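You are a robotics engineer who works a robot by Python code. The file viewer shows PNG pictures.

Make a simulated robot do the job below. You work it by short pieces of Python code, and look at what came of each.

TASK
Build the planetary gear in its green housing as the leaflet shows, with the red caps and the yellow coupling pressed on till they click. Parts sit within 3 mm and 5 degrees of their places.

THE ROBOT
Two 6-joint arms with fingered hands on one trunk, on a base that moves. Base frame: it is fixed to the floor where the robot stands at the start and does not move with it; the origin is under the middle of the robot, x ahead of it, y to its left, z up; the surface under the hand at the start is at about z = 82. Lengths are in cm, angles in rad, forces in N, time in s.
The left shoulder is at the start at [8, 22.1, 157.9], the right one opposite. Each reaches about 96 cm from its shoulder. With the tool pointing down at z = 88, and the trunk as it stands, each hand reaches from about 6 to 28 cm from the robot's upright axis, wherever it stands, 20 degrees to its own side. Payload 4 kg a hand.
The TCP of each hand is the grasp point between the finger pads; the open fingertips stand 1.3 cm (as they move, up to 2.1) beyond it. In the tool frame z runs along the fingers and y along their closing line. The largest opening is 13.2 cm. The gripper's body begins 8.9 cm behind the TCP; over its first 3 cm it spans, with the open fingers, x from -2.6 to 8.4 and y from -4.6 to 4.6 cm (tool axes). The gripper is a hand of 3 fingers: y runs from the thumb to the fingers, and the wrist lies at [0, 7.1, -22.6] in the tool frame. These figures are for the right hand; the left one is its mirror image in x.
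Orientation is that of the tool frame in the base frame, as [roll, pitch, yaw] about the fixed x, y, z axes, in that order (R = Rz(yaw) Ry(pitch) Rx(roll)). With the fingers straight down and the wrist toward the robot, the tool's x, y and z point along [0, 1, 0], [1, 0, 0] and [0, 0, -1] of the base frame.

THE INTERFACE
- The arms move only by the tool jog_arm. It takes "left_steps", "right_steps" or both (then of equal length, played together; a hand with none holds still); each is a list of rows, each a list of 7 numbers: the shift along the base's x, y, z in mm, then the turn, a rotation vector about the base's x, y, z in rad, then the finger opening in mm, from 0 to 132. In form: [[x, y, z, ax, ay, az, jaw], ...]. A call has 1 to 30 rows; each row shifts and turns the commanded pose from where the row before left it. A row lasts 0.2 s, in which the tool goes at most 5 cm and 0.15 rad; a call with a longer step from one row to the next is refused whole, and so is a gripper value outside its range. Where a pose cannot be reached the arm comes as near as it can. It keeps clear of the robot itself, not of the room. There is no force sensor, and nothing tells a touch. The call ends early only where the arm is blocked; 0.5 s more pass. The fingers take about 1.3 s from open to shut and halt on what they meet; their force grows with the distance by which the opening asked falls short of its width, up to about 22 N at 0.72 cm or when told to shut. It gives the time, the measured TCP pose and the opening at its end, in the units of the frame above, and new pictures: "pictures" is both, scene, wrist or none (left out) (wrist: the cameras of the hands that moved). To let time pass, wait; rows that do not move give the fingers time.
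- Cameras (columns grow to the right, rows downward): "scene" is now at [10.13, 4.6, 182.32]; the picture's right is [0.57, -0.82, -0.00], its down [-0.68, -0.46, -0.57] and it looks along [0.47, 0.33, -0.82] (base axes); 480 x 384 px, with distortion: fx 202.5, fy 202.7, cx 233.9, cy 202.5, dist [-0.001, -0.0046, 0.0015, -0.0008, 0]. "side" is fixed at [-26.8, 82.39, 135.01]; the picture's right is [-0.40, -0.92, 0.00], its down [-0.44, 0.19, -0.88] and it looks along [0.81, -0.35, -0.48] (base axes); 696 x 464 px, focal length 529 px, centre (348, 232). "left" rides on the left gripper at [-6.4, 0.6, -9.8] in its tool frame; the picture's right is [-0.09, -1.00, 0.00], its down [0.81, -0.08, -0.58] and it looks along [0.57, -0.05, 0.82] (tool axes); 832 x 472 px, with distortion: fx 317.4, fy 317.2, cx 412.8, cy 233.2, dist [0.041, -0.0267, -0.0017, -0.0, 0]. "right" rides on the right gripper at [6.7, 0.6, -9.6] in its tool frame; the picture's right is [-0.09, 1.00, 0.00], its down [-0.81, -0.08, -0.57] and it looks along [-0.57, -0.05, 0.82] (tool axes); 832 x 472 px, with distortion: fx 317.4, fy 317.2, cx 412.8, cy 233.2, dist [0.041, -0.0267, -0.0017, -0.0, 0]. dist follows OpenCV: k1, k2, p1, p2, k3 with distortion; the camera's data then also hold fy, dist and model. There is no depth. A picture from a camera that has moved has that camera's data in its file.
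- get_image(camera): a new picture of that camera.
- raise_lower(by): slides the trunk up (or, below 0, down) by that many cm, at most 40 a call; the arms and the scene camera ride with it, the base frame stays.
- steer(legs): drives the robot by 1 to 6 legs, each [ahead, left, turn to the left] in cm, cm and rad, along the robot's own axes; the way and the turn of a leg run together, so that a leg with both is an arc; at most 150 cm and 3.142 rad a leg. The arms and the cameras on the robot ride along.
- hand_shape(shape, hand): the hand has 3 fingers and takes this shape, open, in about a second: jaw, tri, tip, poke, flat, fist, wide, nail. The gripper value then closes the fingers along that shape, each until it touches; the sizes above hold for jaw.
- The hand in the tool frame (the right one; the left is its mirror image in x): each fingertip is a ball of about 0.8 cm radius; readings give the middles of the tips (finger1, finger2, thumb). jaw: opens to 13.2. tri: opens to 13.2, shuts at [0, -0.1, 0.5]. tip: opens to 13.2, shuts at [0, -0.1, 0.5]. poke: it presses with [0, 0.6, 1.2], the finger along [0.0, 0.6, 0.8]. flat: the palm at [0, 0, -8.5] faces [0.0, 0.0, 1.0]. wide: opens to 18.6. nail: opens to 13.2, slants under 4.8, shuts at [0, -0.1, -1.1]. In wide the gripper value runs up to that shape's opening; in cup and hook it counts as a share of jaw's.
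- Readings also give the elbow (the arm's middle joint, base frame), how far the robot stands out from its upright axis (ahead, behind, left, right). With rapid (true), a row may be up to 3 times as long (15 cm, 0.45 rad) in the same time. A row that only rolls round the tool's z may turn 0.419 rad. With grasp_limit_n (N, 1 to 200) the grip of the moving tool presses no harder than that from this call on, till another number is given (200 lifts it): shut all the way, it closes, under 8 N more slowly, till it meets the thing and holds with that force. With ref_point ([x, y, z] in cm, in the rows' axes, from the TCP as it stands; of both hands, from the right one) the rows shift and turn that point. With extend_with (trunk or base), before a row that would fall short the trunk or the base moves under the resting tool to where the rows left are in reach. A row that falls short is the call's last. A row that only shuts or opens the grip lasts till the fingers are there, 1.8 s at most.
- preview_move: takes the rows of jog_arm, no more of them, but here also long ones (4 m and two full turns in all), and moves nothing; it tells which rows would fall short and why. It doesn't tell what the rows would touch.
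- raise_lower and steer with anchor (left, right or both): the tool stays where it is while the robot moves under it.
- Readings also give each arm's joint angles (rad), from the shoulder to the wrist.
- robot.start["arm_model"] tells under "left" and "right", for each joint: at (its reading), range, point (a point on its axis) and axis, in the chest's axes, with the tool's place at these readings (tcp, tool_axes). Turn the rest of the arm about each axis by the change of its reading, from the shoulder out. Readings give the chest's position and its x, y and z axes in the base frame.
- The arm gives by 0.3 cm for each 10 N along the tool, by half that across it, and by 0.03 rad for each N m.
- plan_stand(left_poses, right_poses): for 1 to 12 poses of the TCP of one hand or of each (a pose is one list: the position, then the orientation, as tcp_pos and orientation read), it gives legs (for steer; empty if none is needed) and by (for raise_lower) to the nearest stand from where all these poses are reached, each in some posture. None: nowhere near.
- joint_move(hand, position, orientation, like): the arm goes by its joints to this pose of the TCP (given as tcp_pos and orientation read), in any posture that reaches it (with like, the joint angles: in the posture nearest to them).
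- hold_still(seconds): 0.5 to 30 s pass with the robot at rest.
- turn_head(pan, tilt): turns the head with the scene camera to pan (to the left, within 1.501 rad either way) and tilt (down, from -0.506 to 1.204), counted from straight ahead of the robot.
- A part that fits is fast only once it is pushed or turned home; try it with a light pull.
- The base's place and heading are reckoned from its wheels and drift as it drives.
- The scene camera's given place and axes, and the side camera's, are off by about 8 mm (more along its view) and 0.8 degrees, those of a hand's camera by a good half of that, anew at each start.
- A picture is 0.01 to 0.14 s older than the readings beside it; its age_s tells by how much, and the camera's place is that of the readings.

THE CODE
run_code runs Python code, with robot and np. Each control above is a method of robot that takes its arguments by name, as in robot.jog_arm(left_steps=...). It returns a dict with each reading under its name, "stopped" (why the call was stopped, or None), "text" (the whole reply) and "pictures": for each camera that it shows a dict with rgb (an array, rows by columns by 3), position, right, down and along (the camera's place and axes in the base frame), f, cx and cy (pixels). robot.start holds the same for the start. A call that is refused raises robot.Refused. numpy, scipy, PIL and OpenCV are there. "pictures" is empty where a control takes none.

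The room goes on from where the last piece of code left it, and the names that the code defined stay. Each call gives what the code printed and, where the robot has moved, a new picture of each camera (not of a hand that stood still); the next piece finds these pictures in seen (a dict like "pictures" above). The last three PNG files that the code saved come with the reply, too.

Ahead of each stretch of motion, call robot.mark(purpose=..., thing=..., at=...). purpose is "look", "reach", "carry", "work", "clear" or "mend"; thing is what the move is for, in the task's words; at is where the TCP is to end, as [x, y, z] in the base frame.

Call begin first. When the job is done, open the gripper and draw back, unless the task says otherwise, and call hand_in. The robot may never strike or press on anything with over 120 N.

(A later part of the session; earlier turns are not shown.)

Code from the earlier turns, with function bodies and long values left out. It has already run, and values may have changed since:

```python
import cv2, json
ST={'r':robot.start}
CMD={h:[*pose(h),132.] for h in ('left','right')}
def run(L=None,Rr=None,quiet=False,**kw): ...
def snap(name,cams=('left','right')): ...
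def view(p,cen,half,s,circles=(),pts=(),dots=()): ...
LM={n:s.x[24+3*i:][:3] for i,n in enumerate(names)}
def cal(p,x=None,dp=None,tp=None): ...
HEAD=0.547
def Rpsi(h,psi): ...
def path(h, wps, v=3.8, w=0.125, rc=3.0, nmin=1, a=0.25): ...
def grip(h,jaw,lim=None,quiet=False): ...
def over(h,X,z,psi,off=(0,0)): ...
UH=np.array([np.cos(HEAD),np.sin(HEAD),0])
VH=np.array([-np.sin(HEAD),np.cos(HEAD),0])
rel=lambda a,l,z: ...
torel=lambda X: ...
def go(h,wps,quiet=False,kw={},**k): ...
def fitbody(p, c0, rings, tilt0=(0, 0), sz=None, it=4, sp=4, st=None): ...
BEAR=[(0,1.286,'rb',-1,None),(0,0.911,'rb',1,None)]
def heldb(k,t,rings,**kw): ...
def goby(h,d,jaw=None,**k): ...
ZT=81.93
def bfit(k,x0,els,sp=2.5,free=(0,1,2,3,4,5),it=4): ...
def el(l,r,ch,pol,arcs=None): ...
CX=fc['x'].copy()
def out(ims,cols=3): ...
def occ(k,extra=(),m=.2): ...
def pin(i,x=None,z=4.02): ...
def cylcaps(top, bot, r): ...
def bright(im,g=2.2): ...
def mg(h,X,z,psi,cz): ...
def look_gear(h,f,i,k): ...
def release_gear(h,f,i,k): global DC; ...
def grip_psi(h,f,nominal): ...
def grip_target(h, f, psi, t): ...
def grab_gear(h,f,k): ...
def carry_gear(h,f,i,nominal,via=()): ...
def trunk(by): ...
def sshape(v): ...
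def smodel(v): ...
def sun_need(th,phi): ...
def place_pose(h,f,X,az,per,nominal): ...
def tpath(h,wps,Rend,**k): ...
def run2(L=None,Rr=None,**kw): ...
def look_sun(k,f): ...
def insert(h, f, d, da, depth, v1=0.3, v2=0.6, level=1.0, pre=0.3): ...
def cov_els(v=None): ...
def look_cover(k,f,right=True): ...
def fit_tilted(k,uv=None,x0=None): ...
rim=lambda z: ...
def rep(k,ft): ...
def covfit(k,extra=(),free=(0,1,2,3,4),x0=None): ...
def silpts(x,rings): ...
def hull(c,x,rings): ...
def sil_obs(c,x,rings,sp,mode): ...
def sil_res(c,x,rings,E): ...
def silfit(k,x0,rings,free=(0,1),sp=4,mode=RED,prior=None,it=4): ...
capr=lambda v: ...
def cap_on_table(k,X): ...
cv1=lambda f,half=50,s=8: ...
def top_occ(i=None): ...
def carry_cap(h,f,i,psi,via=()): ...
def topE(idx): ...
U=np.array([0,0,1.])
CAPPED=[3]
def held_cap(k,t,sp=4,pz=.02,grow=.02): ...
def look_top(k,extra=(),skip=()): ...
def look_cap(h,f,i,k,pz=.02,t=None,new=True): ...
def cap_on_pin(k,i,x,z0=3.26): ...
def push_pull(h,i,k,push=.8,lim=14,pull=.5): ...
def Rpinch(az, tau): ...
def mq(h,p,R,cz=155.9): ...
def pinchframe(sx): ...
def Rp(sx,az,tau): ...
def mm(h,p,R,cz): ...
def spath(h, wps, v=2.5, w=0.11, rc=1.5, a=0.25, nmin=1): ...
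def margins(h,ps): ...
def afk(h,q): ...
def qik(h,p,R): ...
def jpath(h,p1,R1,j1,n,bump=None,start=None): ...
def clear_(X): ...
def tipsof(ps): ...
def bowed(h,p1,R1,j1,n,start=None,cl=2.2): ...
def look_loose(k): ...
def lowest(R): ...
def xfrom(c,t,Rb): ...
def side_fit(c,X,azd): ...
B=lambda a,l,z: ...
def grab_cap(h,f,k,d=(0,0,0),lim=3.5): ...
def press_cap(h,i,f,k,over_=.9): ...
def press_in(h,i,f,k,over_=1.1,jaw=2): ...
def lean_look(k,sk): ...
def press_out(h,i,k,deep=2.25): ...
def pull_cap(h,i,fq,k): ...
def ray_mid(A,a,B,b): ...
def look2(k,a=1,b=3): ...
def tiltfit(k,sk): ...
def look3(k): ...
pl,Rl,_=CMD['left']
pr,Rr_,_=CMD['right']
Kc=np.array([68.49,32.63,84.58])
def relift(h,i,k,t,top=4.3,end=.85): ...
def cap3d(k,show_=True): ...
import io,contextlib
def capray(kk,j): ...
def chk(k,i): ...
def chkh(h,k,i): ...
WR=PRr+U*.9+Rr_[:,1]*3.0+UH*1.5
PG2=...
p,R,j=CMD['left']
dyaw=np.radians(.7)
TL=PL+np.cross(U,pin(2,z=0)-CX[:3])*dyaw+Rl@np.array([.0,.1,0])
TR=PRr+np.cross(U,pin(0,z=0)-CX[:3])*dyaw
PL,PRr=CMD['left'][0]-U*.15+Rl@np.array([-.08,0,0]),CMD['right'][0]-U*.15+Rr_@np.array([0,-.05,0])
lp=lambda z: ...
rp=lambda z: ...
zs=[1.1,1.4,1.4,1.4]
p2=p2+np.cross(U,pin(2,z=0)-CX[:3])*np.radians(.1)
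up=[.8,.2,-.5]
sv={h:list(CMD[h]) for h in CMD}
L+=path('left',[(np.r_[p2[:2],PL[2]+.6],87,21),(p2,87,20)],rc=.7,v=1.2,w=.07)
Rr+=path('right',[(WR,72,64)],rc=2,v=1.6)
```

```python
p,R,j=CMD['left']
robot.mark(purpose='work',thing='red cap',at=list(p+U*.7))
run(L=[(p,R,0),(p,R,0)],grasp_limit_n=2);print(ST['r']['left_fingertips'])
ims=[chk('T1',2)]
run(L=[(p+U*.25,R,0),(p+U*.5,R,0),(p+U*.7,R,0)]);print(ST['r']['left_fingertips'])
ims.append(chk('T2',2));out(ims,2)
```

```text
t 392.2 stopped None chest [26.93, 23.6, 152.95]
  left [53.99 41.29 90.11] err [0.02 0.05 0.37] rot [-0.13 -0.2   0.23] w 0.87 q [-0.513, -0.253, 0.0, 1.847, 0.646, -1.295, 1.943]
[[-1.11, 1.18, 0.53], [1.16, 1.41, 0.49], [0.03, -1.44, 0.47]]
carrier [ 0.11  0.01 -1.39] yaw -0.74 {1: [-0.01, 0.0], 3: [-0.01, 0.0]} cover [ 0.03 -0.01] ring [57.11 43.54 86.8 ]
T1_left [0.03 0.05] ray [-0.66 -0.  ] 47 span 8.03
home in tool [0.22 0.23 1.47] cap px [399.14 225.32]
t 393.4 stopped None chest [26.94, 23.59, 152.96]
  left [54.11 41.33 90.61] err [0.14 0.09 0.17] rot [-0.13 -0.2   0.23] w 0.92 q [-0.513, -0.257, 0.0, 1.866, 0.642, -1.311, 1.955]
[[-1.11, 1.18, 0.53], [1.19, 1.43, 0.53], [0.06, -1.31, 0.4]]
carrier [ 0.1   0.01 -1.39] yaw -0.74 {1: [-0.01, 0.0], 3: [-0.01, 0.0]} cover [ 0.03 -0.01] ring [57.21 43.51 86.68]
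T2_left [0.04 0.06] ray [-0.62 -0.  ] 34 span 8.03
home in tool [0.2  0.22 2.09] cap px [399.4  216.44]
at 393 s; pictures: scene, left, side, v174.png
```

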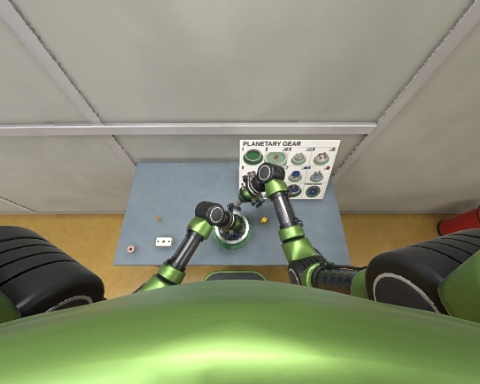

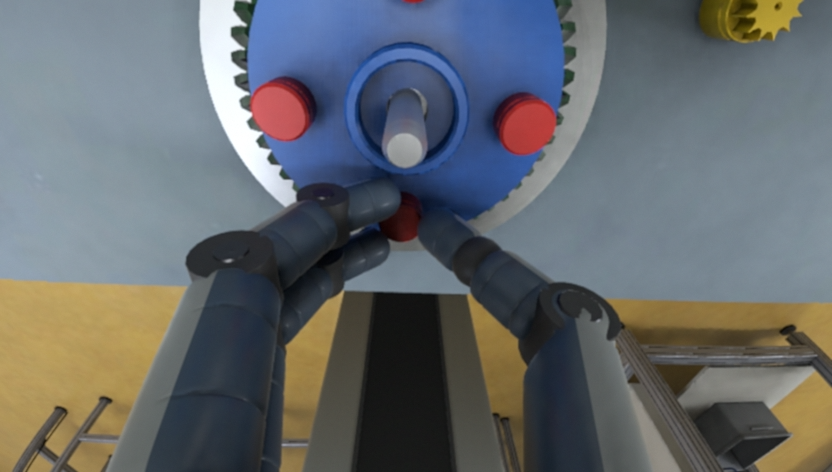

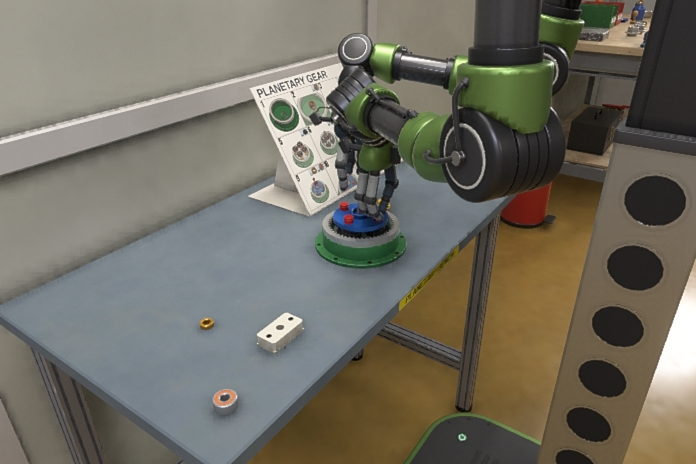

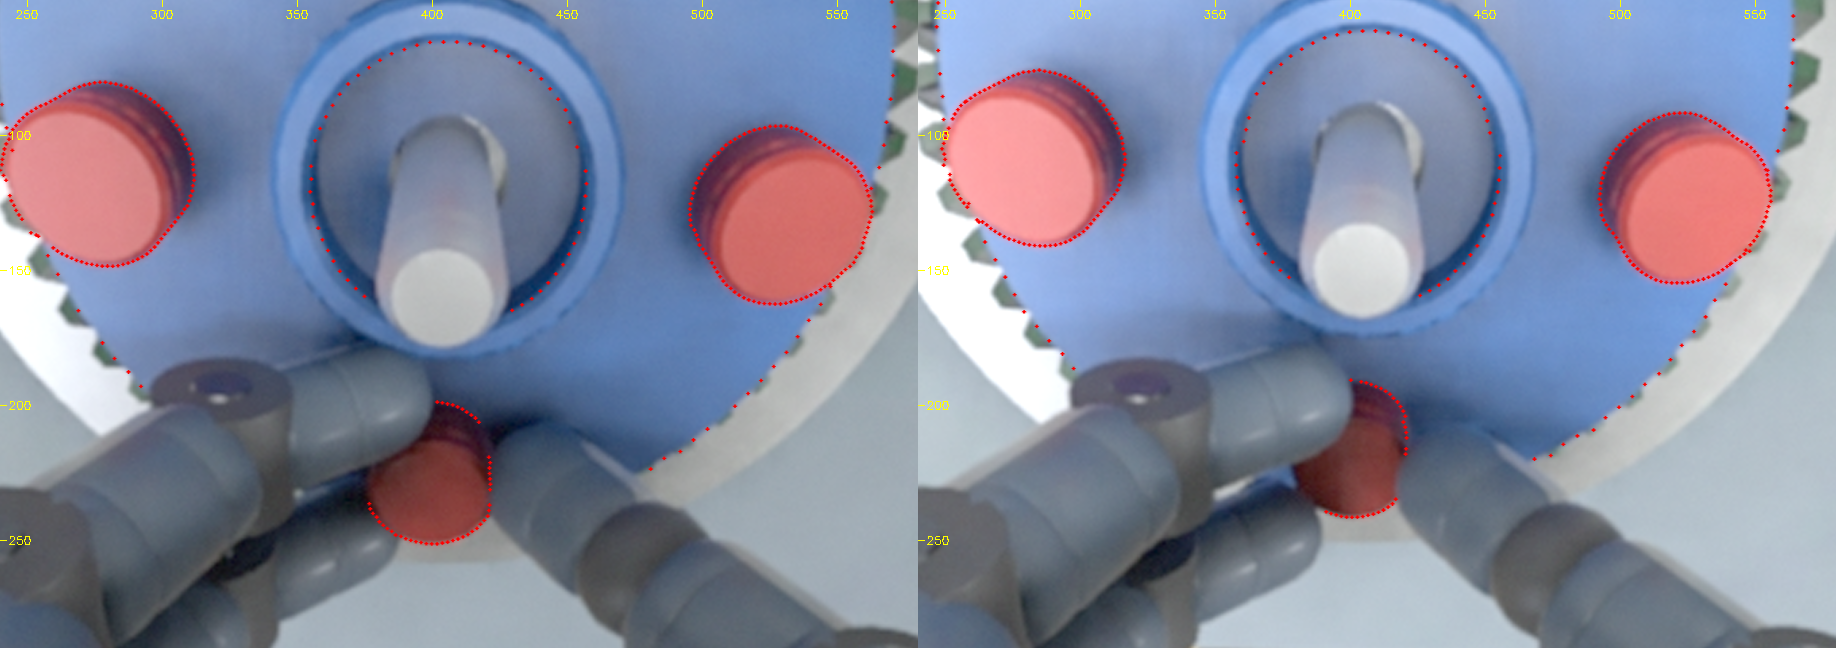

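```python
CAPPED[:]=[3,1,0,2];CX[5]=np.radians(-1.0)+HEAD
B=LM['bearL'];SPc=np.array([43.54,76.87,ZT]);print(torel(B),torel(SPc),torel(np.array([36,67,ZT])))
for cz in (152.9,156):
    print(cz,'bearing',[(ps_,mg('left',B,83.5,ps_,cz)) for ps_ in (60,80,100,110,120,130,140,150,160)])
    print(cz,'bearing hi',[(ps_,mg('left',B,90,ps_,cz)) for ps_ in (60,80,100,110,120,130,140,150,160)])
    print(cz,'spacer',[(ps_,mg('left',SPc,83,ps_,cz)) for ps_ in (60,80,100,110,120,130,140,150)])
    print(cz,'centre',[(ps_,mg('left',CX,90,ps_,cz),mg('left',CX,96,ps_,cz)) for ps_ in (45,90,120,130,135,140)])
print('right cap3',[(ps_,mg('right',pin(3),90,ps_,152.9)) for ps_ in (40,45,50,120,130,135)])
for a in (30,34,38,42,46):
    print(a,[mg('left',rel(a,l,0),92,ps_,152.9) for l,ps_ in ((10,100),(18,110),(25,120),(32,130),(40,135),(46,140))])
print(BEAR)
```

```text
[27.65 46.48 83.48] [42.41 36.51 81.93] [30.83 32.   81.93]
152.9 bearing [(60, '-0.08'), (80, '-0.03'), (100, ' 0.07'), (110, ' 0.14'), (120, ' 0.22'), (130, ' 0.31'), (140, ' 0.41'), (150, ' 0.51'), (160, ' 0.63')]
152.9 bearing hi [(60, '-0.28'), (80, '-0.22'), (100, '-0.10'), (110, '-0.03'), (120, ' 0.06'), (130, ' 0.15'), (140, ' 0.26'), (150, ' 0.37'), (160, ' 0.48')]
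152.9 spacer [(60, ' 0.06'), (80, ' 0.18'), (100, ' 0.34'), (110, ' 0.43'), (120, ' 0.53'), (130, ' 0.64'), (140, ' 0.75'), (150, ' 0.87')]
152.9 centre [(45, ' 0.19', ' 0.06'), (90, ' 0.69', ' 0.55'), (120, ' 0.50', ' 0.43'), (130, ' 0.25', ' 0.21'), (135, ' 0.12', ' 0.09'), (140, '-0.02', '-0.03')]
156 bearing [(60, ' 0.02'), (80, ' 0.07'), (100, ' 0.16'), (110, ' 0.22'), (120, ' 0.30'), (130, ' 0.38'), (140, ' 0.48'), (150, ' 0.58'), (160, ' 0.70')]
156 bearing hi [(60, '-0.19'), (80, '-0.13'), (100, '-0.02'), (110, ' 0.05'), (120, ' 0.13'), (130, ' 0.23'), (140, ' 0.33'), (150, ' 0.43'), (160, ' 0.55')]
156 spacer [(60, ' 0.17'), (80, ' 0.27'), (100, ' 0.42'), (110, ' 0.51'), (120, ' 0.61'), (130, ' 0.71'), (140, ' 0.83'), (150, ' 0.95')]
156 centre [(45, ' 0.26', ' 0.12'), (90, ' 0.76', ' 0.62'), (120, ' 0.54', ' 0.46'), (130, ' 0.28', ' 0.23'), (135, ' 0.14', ' 0.11'), (140, '-0.01', '-0.02')]
right cap3 [(40, ' 0.12'), (45, ' 0.17'), (50, ' 0.22'), (120, ' 0.54'), (130, ' 0.29'), (135, ' 0.16')]
30 [' 0.52', ' 0.50', '  B  ', '  B  ', ' 0.28', ' 0.26']
34 [' 0.60', ' 0.54', ' 0.48', ' 0.43', ' 0.34', ' 0.32']
38 [' 0.58', ' 0.53', ' 0.49', ' 0.46', ' 0.39', ' 0.38']
42 [' 0.57', ' 0.53', ' 0.51', ' 0.50', ' 0.44', ' 0.43']
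46 [' 0.56', ' 0.54', ' 0.53', ' 0.53', ' 0.49', ' 0.49']
[(0, 1.286, 'rb', -1, None), (0, 0.911, 'rb', 1, None)]
at 393 s; pictures: none, as the robot has not moved
```

```python
p,R,j=CMD['left']
robot.mark(purpose='reach',thing='second bearing',at=list(over('left',B,83.5,140,(.1,.1))))
CMD['left'][2]=20
L=[(p,R,20)]+path('left',[(p+U*2.3+VH*.5,None,24),(rel(35,16,92.8),108,36),(rel(36,33,91),130,44),(over('left',B,89,140,(.1,.1)),140,44),(over('left',B,87.2,140,(.1,.1)),140,44)],rc=3,v=4.2)
CMD['left'][2]=j
G3=over('right',pin(3),CX[2]+3.2+1.45,45,(-.05,.33))
Rr=[tuple(CMD['right'])]*5+path('right',[(WR-UH*3+VH*.3,62,34),(G3+U*2.3,45,21),(G3+U*.5,45,21)],rc=1.5,v=1.8,w=.08)
print(len(L),len(Rr))
run2(L,Rr,grasp_limit_n=20)
CAPPED[:]=[1,0,2]
ims=[chkh('right','U',3)]
snap('U',['left']);fb=fitbody('U_left',np.r_[B[:2],ZT+1.5],BEAR,sp=7,sz=.05,st=.02);print(fb['c'],fb['t'],fb['rms'])
c=cal('U_left');ims.append(view(dict(c,rgb=bright(c['rgb'],1.1)),fb['c'],(60,50),6.5,dots=[fb['E']]));out(ims,2)
```

```text
15 13
t 398.2 stopped None chest [26.84, 23.73, 152.91]
  left [25.79 77.82 87.38] err [-0.08  0.02  0.18] rot [ 0.09 -0.16  0.05] w 4.3 q [1.122, -0.141, 0.0, 1.669, 0.682, -1.696, 1.349]
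  right [58.88 40.29 90.6 ] err [-0.08  0.08  0.02] rot [ 0.01 -0.21 -0.02] w 1.94 q [-0.414, -0.054, 0.0, 1.672, 0.67, -1.84, 1.311]
carrier [ 0.11  0.03 -1.39] yaw -0.91 {0: [-0.01, -0.01], 1: [0.01, -0.02], 2: [-0.01, -0.0]} cover [0.03 0.06] ring [57.1  43.42 86.82]
home in tool [-0.18  0.42  1.95] home px [433.32 194.64] cap px [433.07 195.89] 70
[25.71 77.61 83.44] [0.3  0.04 3.99] 0.08149795677000378
at 398 s; pictures: scene, right, left, side, v175.png
```

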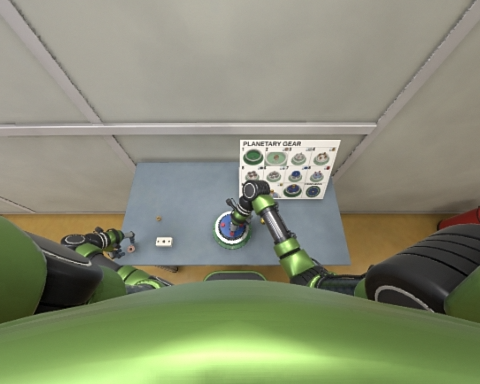

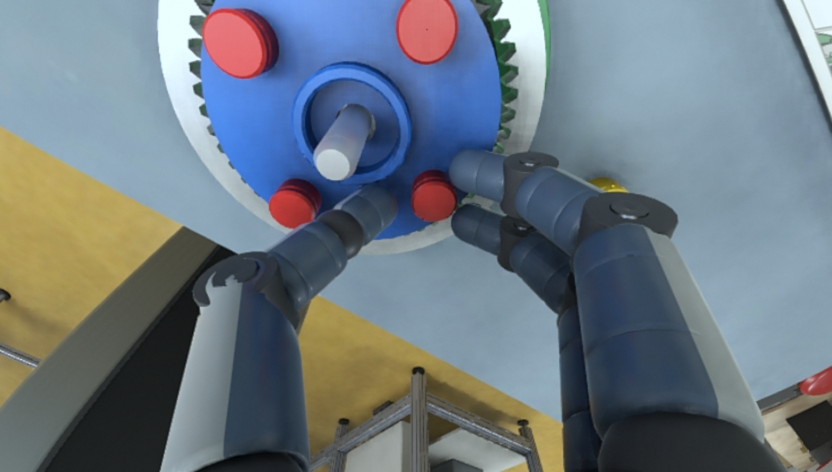

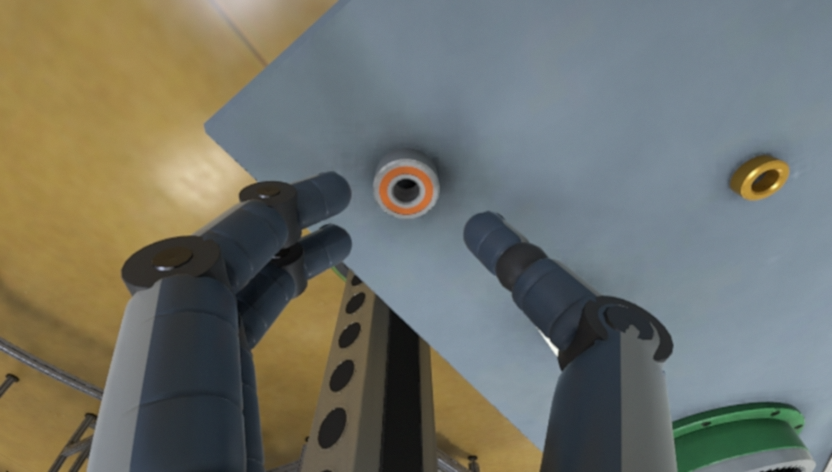

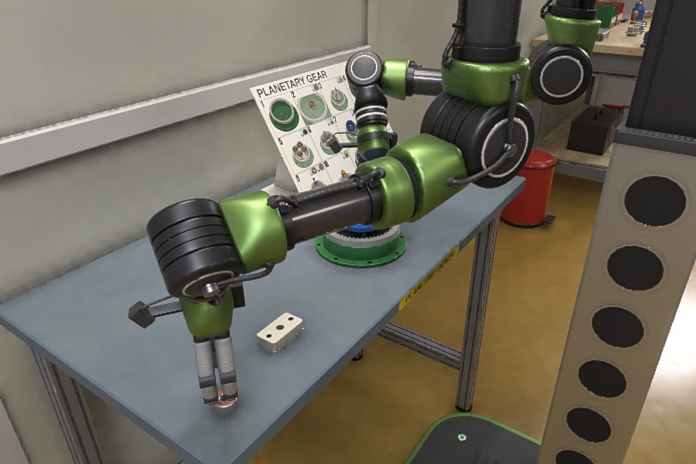

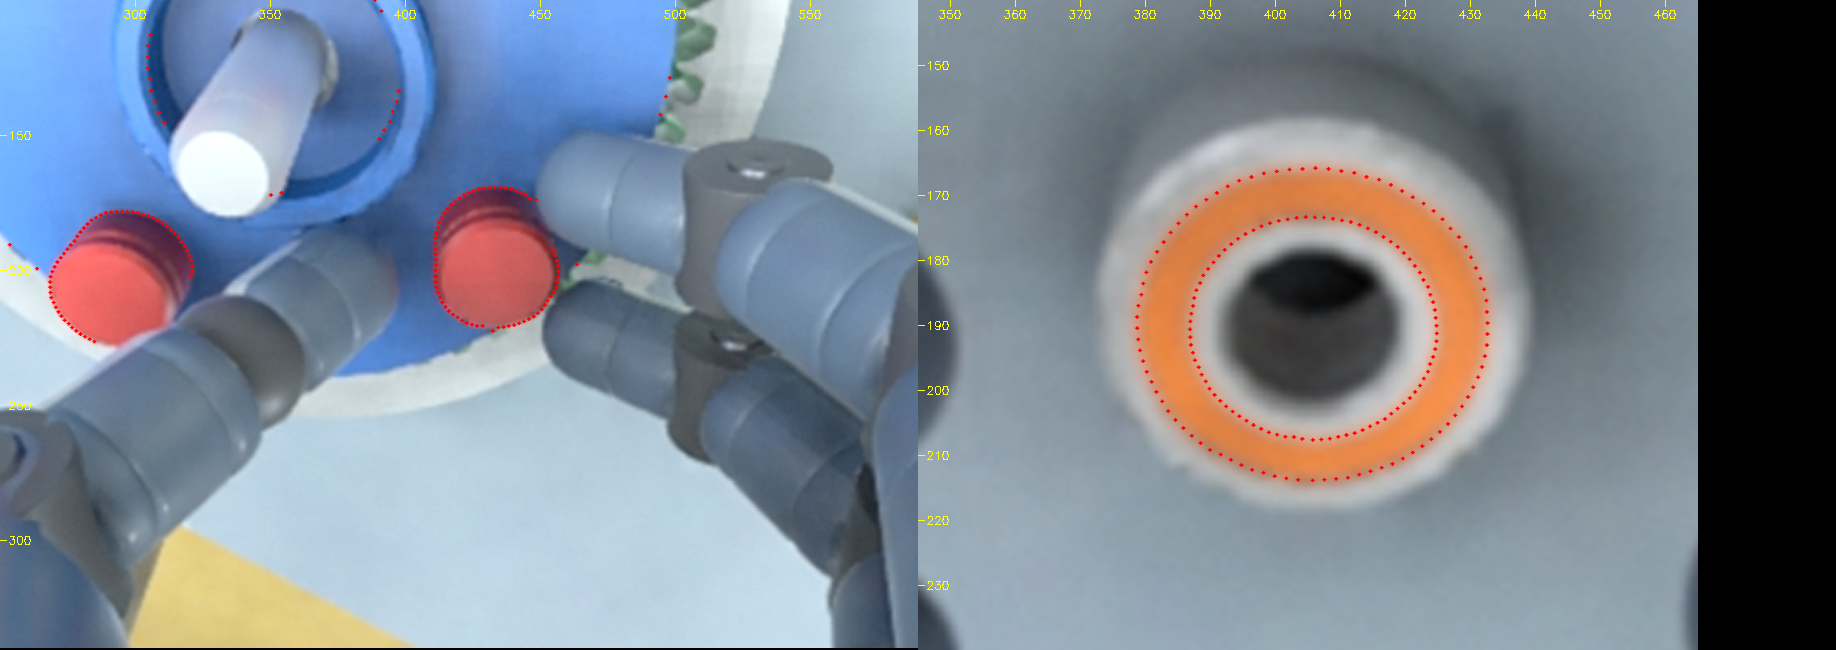

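```python
p,R,j=CMD['right'];p1=p+R@np.array([-.1,.1,.5])
robot.mark(purpose='work',thing='red cap',at=list(p1+U*.6))
pl=CMD['left'][0];Rb=Rpsi('left',140);tg=pl+(fb['c']-Rb@np.array([.08,.11,.12]))-cal('U_left')['tcp'];print(tg)
L=path('left',[(tg,140,42)],v=1.2)
run2(L,[((p+p1)/2,R,j),(p1,R,j)],grasp_limit_n=2)
run(Rr=[(p1,R,0),(p1,R,0)],grasp_limit_n=2);print(ST['r']['right_fingertips'])
ims=[chkh('right','U1',3)]
run(Rr=[(p1+U*.2,R,0),(p1+U*.4,R,0),(p1+U*.6,R,0)]);print(ST['r']['right_fingertips'])
ims.append(chkh('right','U2',3));out(ims,2)
snap('U2',['left']);fb=fitbody('U2_left',fb['c'],BEAR,sp=7,sz=.05,st=.02);print(fb['c'],fb['t'],fb['rms'],ST['r']['left_fingertips'])
```

```text
[25.92 77.57 83.33]
t 399.5 stopped None chest [26.85, 23.74, 152.91]
  left [25.98 77.59 83.69] err [0.06 0.02 0.36] rot [ 0.09 -0.16  0.05] w 4.21 q [1.117, -0.127, 0.0, 1.545, 0.677, -1.607, 1.283]
  right [59.05 40.44 90.04] err [ 0.02  0.35 -0.04] rot [ 0.01 -0.21 -0.02] w 2.0 q [-0.41, -0.051, 0.0, 1.658, 0.668, -1.833, 1.3]
t 400.5 stopped None chest [26.86, 23.74, 152.91]
  right [59.05 40.43 90.  ] err [ 0.02  0.34 -0.08] rot [ 0.01 -0.21 -0.02] w 1.04 q [-0.41, -0.051, 0.0, 1.656, 0.668, -1.833, 1.299]
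[[1.2, 1.19, 0.45], [-1.24, 1.42, 0.48], [-0.03, -1.37, 0.37]]
carrier [ 0.1   0.04 -1.39] yaw -1.23 {0: [-0.02, 0.0], 1: [0.01, -0.02], 2: [0.0, 0.01]} cover [0.01 0.  ] ring [57.17 43.54 86.68]
home in tool [-0.19  0.25  1.5 ] home px [429.41 200.67] cap px [429.29 201.9 ] 57
t 401.7 stopped None chest [26.87, 23.72, 152.92]
  right [58.9  40.39 90.61] err [-0.13  0.3  -0.07] rot [ 0.01 -0.21 -0.02] w 0.96 q [-0.412, -0.054, 0.0, 1.679, 0.672, -1.847, 1.312]
[[1.2, 1.19, 0.45], [-1.18, 1.36, 0.46], [-0.03, -1.37, 0.37]]
carrier [ 0.09  0.04 -1.39] yaw -1.55 {0: [-0.02, -0.0], 1: [0.01, -0.02], 2: [0.01, 0.02]} cover [ 0.01 -0.  ] ring [57.12 43.56 86.7 ]
home in tool [-0.17  0.27  2.15] home px [429.3  192.54] cap px [429.37 193.37] 45
[25.67 77.63 83.46] [0.04 0.28 0.29] 0.11914063600556056 [[-1.15, 3.05, 0.59], [1.19, 2.9, 0.55], [0.01, -3.0, 0.36]]
at 402 s; pictures: scene, right, left, side, v176.png
```

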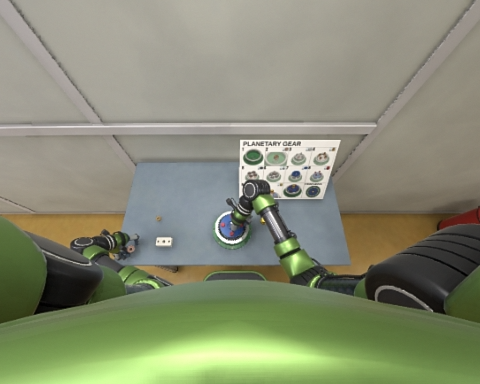

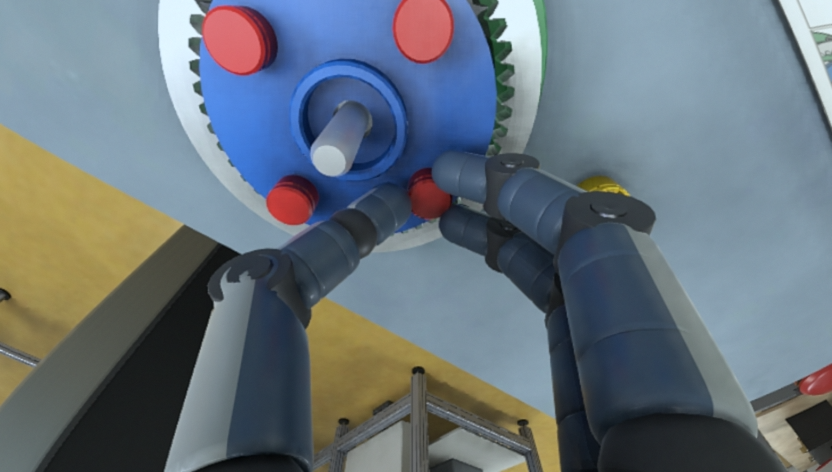

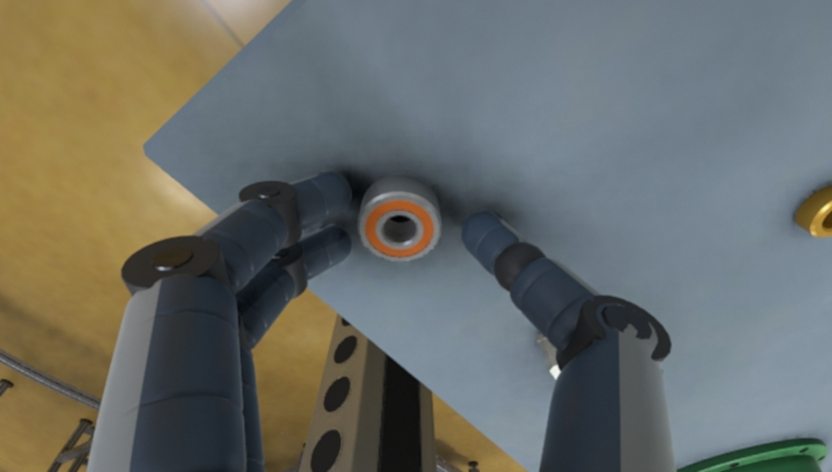

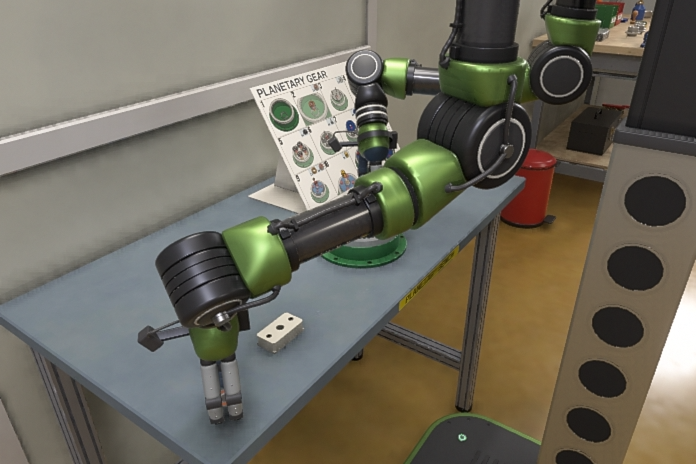

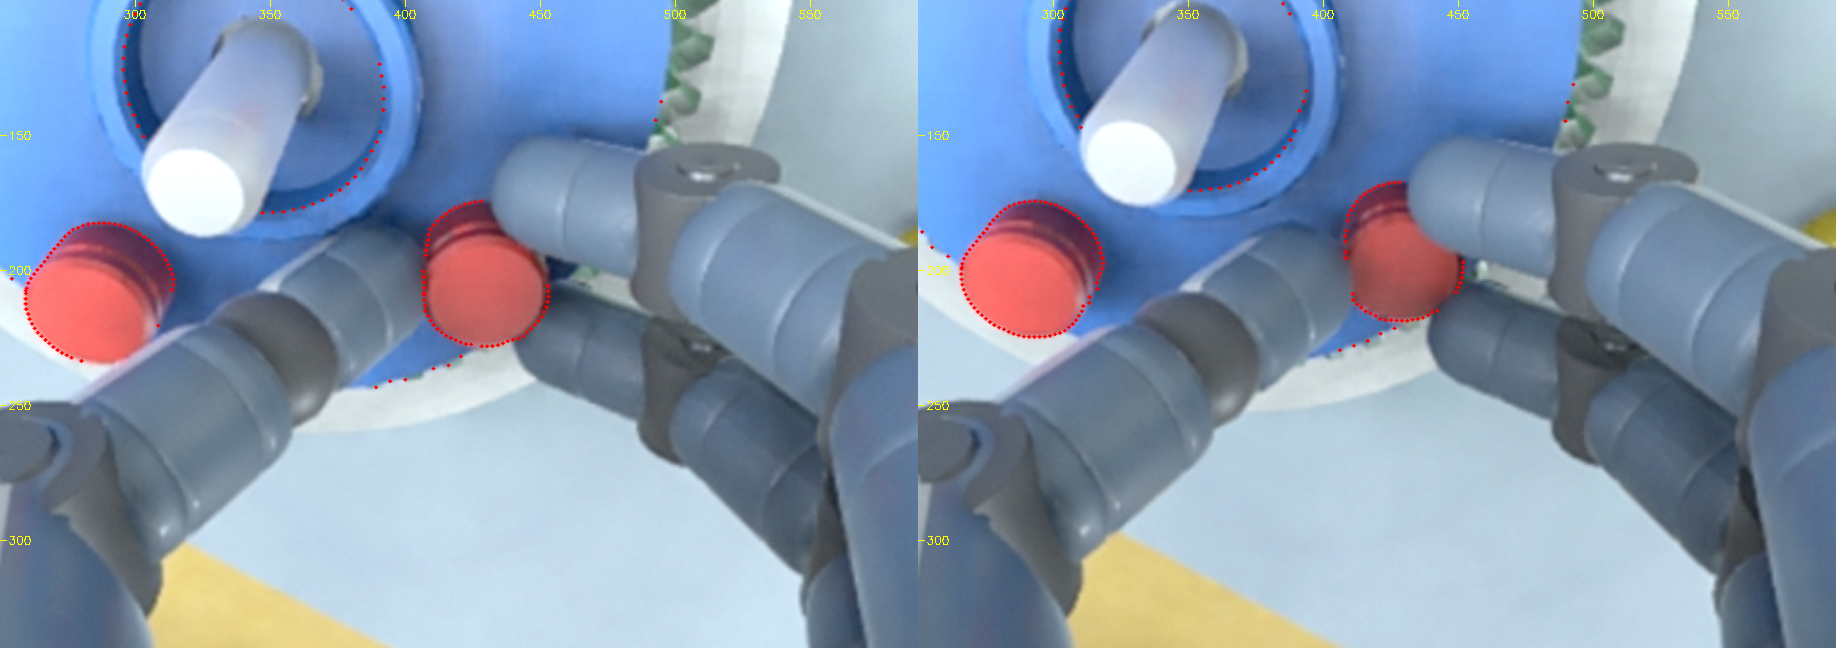

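```python
CAPPED[:]=[3,1,0,2]
p,R,j=CMD['right'];CMD['right'][2]=20
Rr=[(p,R,20)]+path('right',[(p+U*2.0-VH*.5,None,24),(over('right',Kc,91.5,100),95,44),(over('right',Kc,88.6,100),100,44)],rc=2,v=2.6,w=.13);CMD['right'][2]=j
pl,Rl_,jl=CMD['left'];pl2=pl+Rl_@np.array([0,.13,.16])
robot.mark(purpose='reach',thing='second bearing',at=list(pl2))
L=[(pl2,Rl_,40)]*3+[(pl2,Rl_,34)]*2
run2(L,Rr,grasp_limit_n=8)
grip('left',0,8,quiet=True)
robot.mark(purpose='carry',thing='second bearing',at=list(CX[:3]+[0,0,5.4]))
goby('left',[0,0,1.3],v=.65)
snap('U3',['left','right']);fb=heldb('U3_left',[.05,.12,.15],BEAR,sp=6);print(fb['t'],fb['tt'],fb['rms'],ST['r']['left_fingertips'])
c=cal('U3_left');out([view(dict(c,rgb=bright(c['rgb'],1.1)),fb['c'],(80,60),6,dots=[fb['E']])])
```

```text
t 404.4 stopped None chest [26.85, 23.7, 152.92]
  left [25.79 77.68 83.54] err [-0.    0.09  0.37] rot [ 0.09 -0.16  0.17] w 3.45 q [1.121, -0.126, 0.0, 1.539, 0.677, -1.606, 1.278]
  right [68.4  32.76 88.57] err [-0.09  0.13 -0.03] rot [-0.06  0.41  0.26] w 4.37 q [-0.035, -0.18, 0.0, 1.74, 0.691, -1.431, 1.726]
  tips [[-1.24, 2.07, 0.55], [1.24, 1.99, 0.51], [0.04, -2.08, 0.43]]
t 406.5 stopped None chest [26.85, 23.69, 152.91]
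  left [25.88 77.55 84.77] err [ 0.09 -0.04  0.3 ] rot [ 0.09 -0.16  0.05] w 2.57 q [1.119, -0.134, 0.0, 1.585, 0.679, -1.634, 1.304]
[0.   0.18 0.08] [1.01 0.29] 0.1162073332926621 [[-1.24, 2.07, 0.55], [1.24, 1.99, 0.51], [0.04, -2.08, 0.43]]
at 407 s; pictures: scene, right, left, side, v177.png
```

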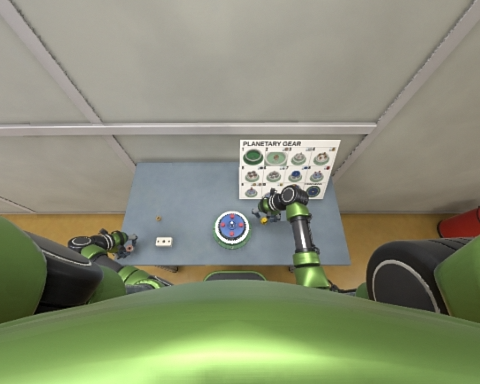

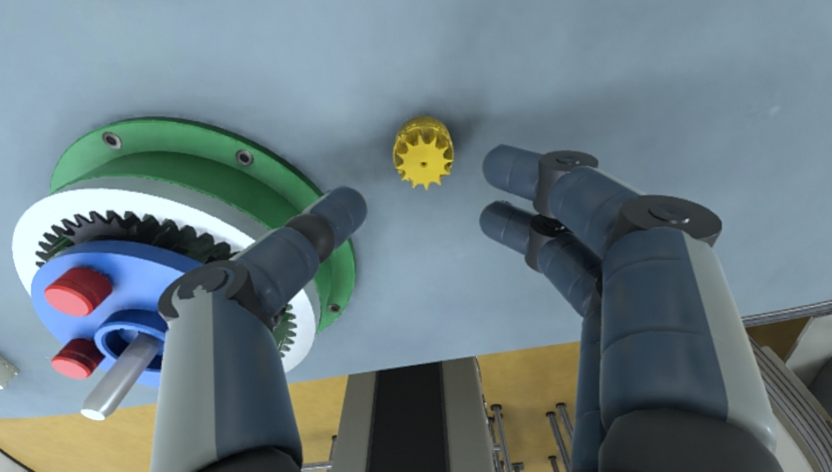

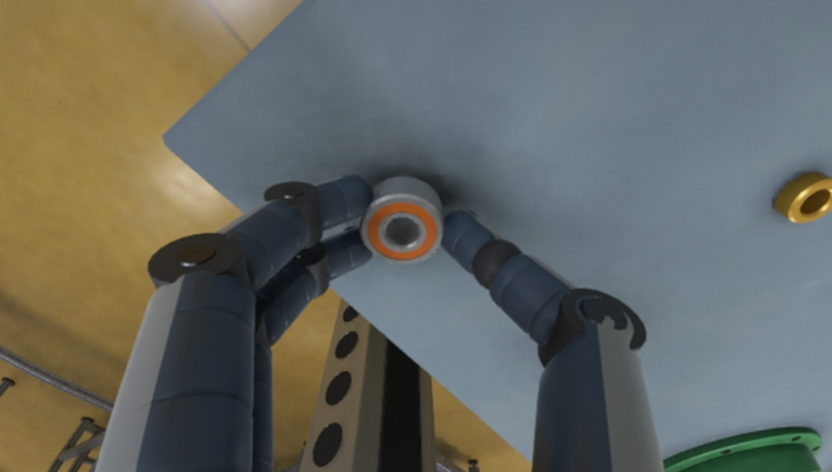

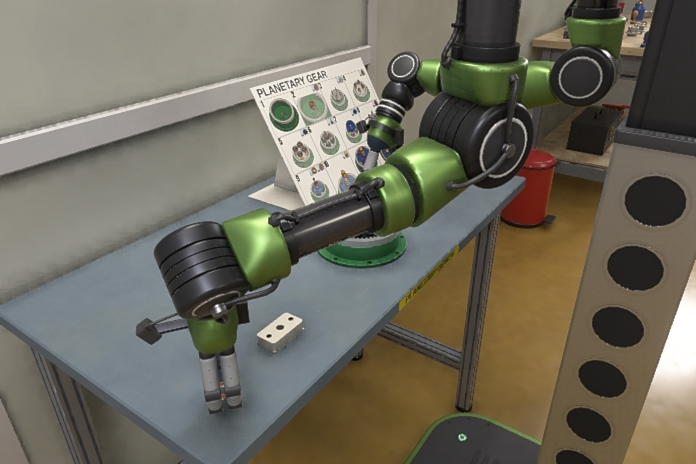

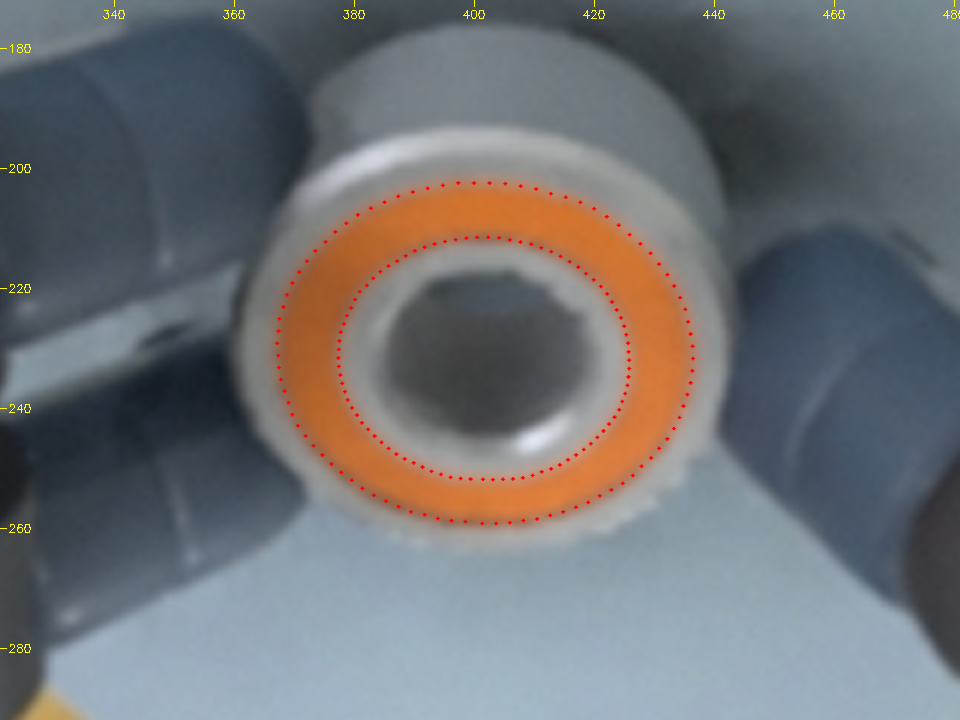

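```python
def shaft_top(k,x0=(.1,0)):
    with contextlib.redirect_stdout(io.StringIO()): g_,fc_=look_top(k)
    c=occ(k,m=.05);sh=bfit(c,np.r_[g_['c']+[x0[0],x0[1],5.53],0,0,0],[el([0,0,0],.46,'g',0)],sp=5,free=(0,1))
    v=sh['c']-c['position'];print(k,'shaft top - ring',sh['c']-g_['c'],'rms %.2f'%sh['rms'],'ray',(-v[:2]/v[2]).round(2),'ring',g_['c'],'carrier',(fc_['c']-g_['c'])[:2]);return sh,g_
for k in ['T2_left','S8_left','U_right','U2_right','U3_right']: sh,g_=shaft_top(k)
p=CMD['left'][0];ST_=LM['ring']+[.1,0,5.53]
tg=over('left',ST_,ST_[2]+.8+1.58-.2,133,(0,.18));print(tg)
go('left',[(p+U*3.2+UH*1.5-VH*1,140,None),(rel(36.5,32,92),135,None),(rel(37,10,95.3),133,None),(tg+U*.7,133,None),(tg,133,None)],rc=3,v=4.0)
snap('V',['left','right']);fb=heldb('V_left',fb['t'],BEAR,sp=6);print(fb['t'],fb['tt'],np.degrees(fb['tilt']),fb['rms'],ST['r']['left_fingertips'])
```

```text
T2_left shaft top - ring [0.07 0.03 5.53] rms 0.11 ray [-0.32 -0.2 ] ring [57.21 43.51 86.68] carrier [0.1  0.03]
S8_left shaft top - ring [0.11 0.01 5.53] rms 0.14 ray [ 0.38 -0.79] ring [57.14 43.5  86.83] carrier [0.07 0.03]
U_right shaft top - ring [0.09 0.02 5.53] rms 0.16 ray [-0.39 -0.31] ring [57.1  43.42 86.82] carrier [0.11 0.03]
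U2_right shaft top - ring [0.06 0.03 5.53] rms 0.26 ray [-0.4 -0.3] ring [57.12 43.56 86.7 ] carrier [0.09 0.03]
U3_right shaft top - ring [-0.12  0.16  5.53] rms 0.29 ray [-2.66  1.4 ] ring [57.09 43.62 86.73] carrier [ 0.15 -0.04]
[57.41 43.47 94.53]
t 410.0 stopped None chest [26.87, 23.53, 152.94]
  left [57.41 43.58 94.82] err [0.   0.11 0.29] rot [0.12 0.   0.01] w 2.57 q [-0.588, -0.255, 0.0, 1.99, 0.171, -1.054, 2.871]
[-0.02  0.19  0.09] [0.96 0.54] [-0.77 -0.78] 0.15180331695525462 [[-1.24, 2.07, 0.55], [1.24, 1.99, 0.51], [-0.03, -2.0, 0.42]]
at 410 s; pictures: scene, left, side
```

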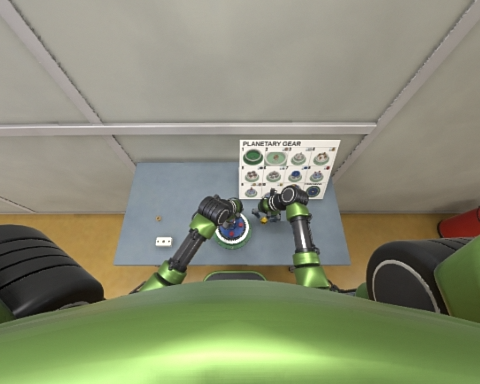

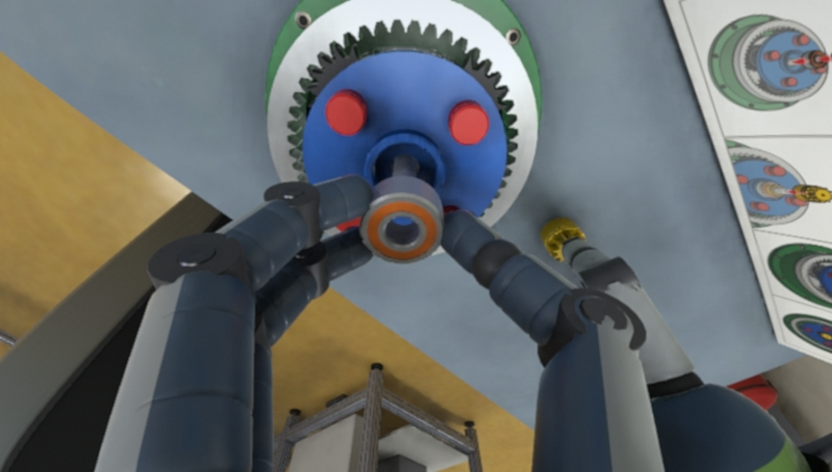

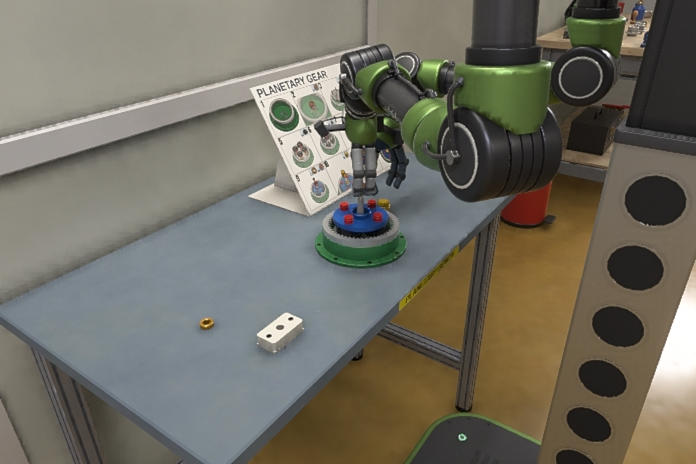

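```python
def look_bear(k,t,new=True,cams=('left',)):
    if new: snap(k,cams)
    kk=k+'_left';fb=heldb(kk,t,BEAR,sp=6);ax=cv2.Rodrigues(np.r_[fb['tilt'],0.])[0]@U;bot=fb['c']-1.5*ax
    ex=cylcaps(fb['c'],bot,1.7)
    g,fc=look_top(kk,ex)
    sh=g['c']+[.08,.02,5.53];seat=fc['c']+[.02,0,3.86]
    print('bearing tool',fb['t'],'tilt',np.degrees(fb['tilt']),'| shaft top - bottom',sh-bot,'| seat mouth - bottom',seat-bot)
    c=cal(kk);return fb,g,fc,sh-bot,seat-bot,view(dict(c,rgb=bright(c['rgb'],1.3)),(410,170),(170,140),2.7,dots=[fb['E'],fc['E'],g['E']])
fb,g,fc,d,ds,im=look_bear('V',fb['t'],False)
cr=cal('V_right');cl=cal('V_left')
out([im,view(dict(cr,rgb=bright(cr['rgb'],1.0)),(110,400),(110,72),4),np.ascontiguousarray(np.rot90(view(dict(cl,rgb=bright(cl['rgb'],1.1)),(752,180),(80,180),3.2),1))],2)
```

```text
carrier [ 0.08  0.05 -1.39] yaw -1.11 {0: [-0.02, -0.01], 1: [-0.0, 0.0]} cover [0.05 0.03] ring [57.09 43.46 86.68]
bearing tool [-0.02  0.19  0.09] tilt [-0.77 -0.78] | shaft top - bottom [-0.04 -0.2  -1.02] | seat mouth - bottom [-0.02 -0.17 -4.08]
at 410 s; pictures: v178.png
```

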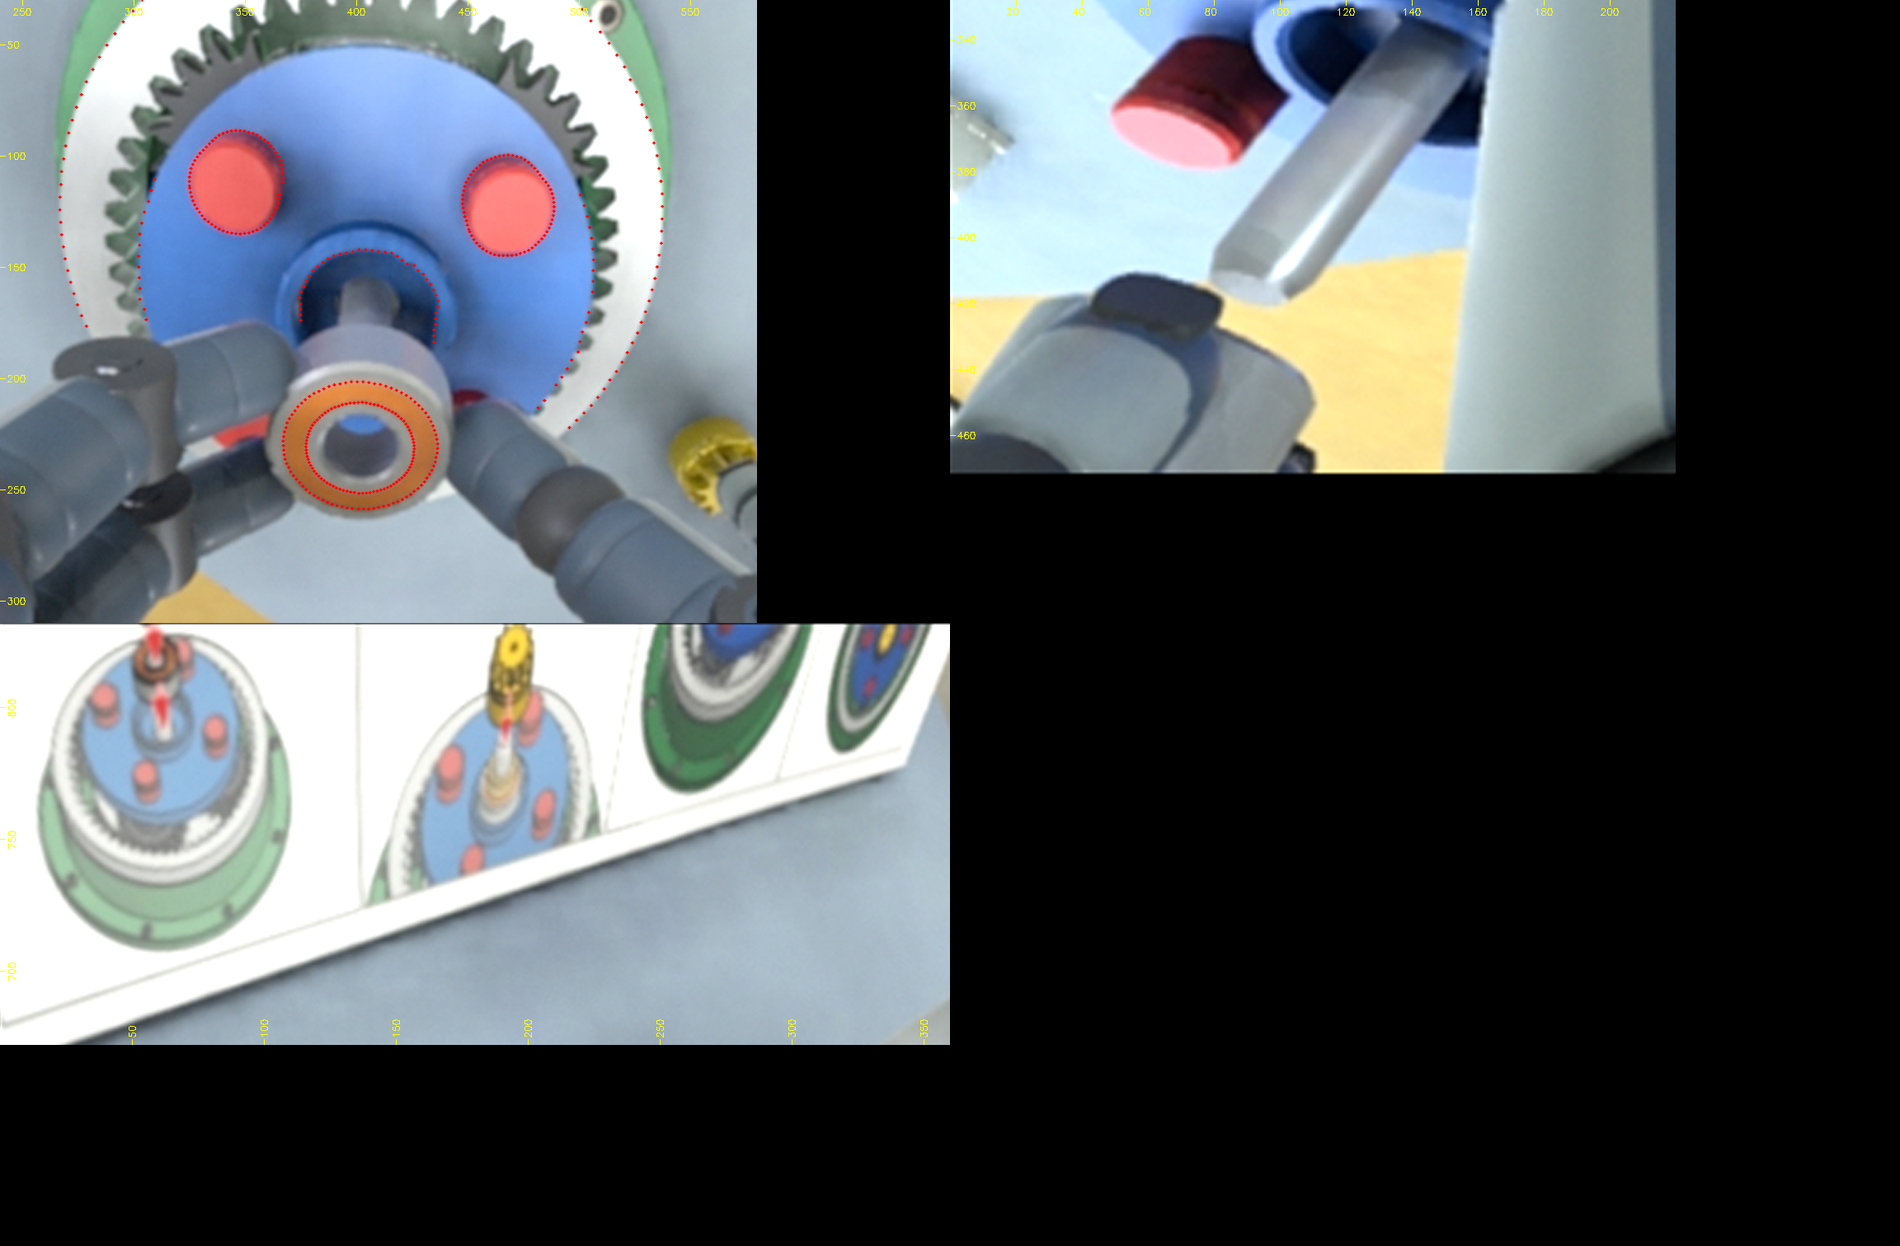

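```python
goby('left',[-.04,-.2,-.85],v=.45)
fb,g,fc,d,ds,im=look_bear('V1',fb['t'],cams=('left','right'))
cr=cal('V1_right')
out([im,view(dict(cr,rgb=bright(cr['rgb'],1.0)),(110,400),(110,72),4)],2)
```

```text
t 410.8 stopped None chest [26.86, 23.53, 152.94]
  left [57.39 43.43 94.01] err [0.02 0.16 0.33] rot [ 0.09 -0.12 -0.11] w 2.57 q [-0.595, -0.255, 0.0, 1.965, 0.169, -1.028, 2.875]
carrier [ 0.08  0.05 -1.39] yaw -1.19 {0: [-0.02, -0.02], 1: [-0.0, -0.0]} cover [0.05 0.04] ring [57.12 43.53 86.64]
bearing tool [-0.02  0.19  0.09] tilt [-0.89 -0.8 ] | shaft top - bottom [-0.09  0.04 -0.18] | seat mouth - bottom [-0.07  0.07 -3.24]
at 411 s; pictures: scene, left, side, v179.png
```

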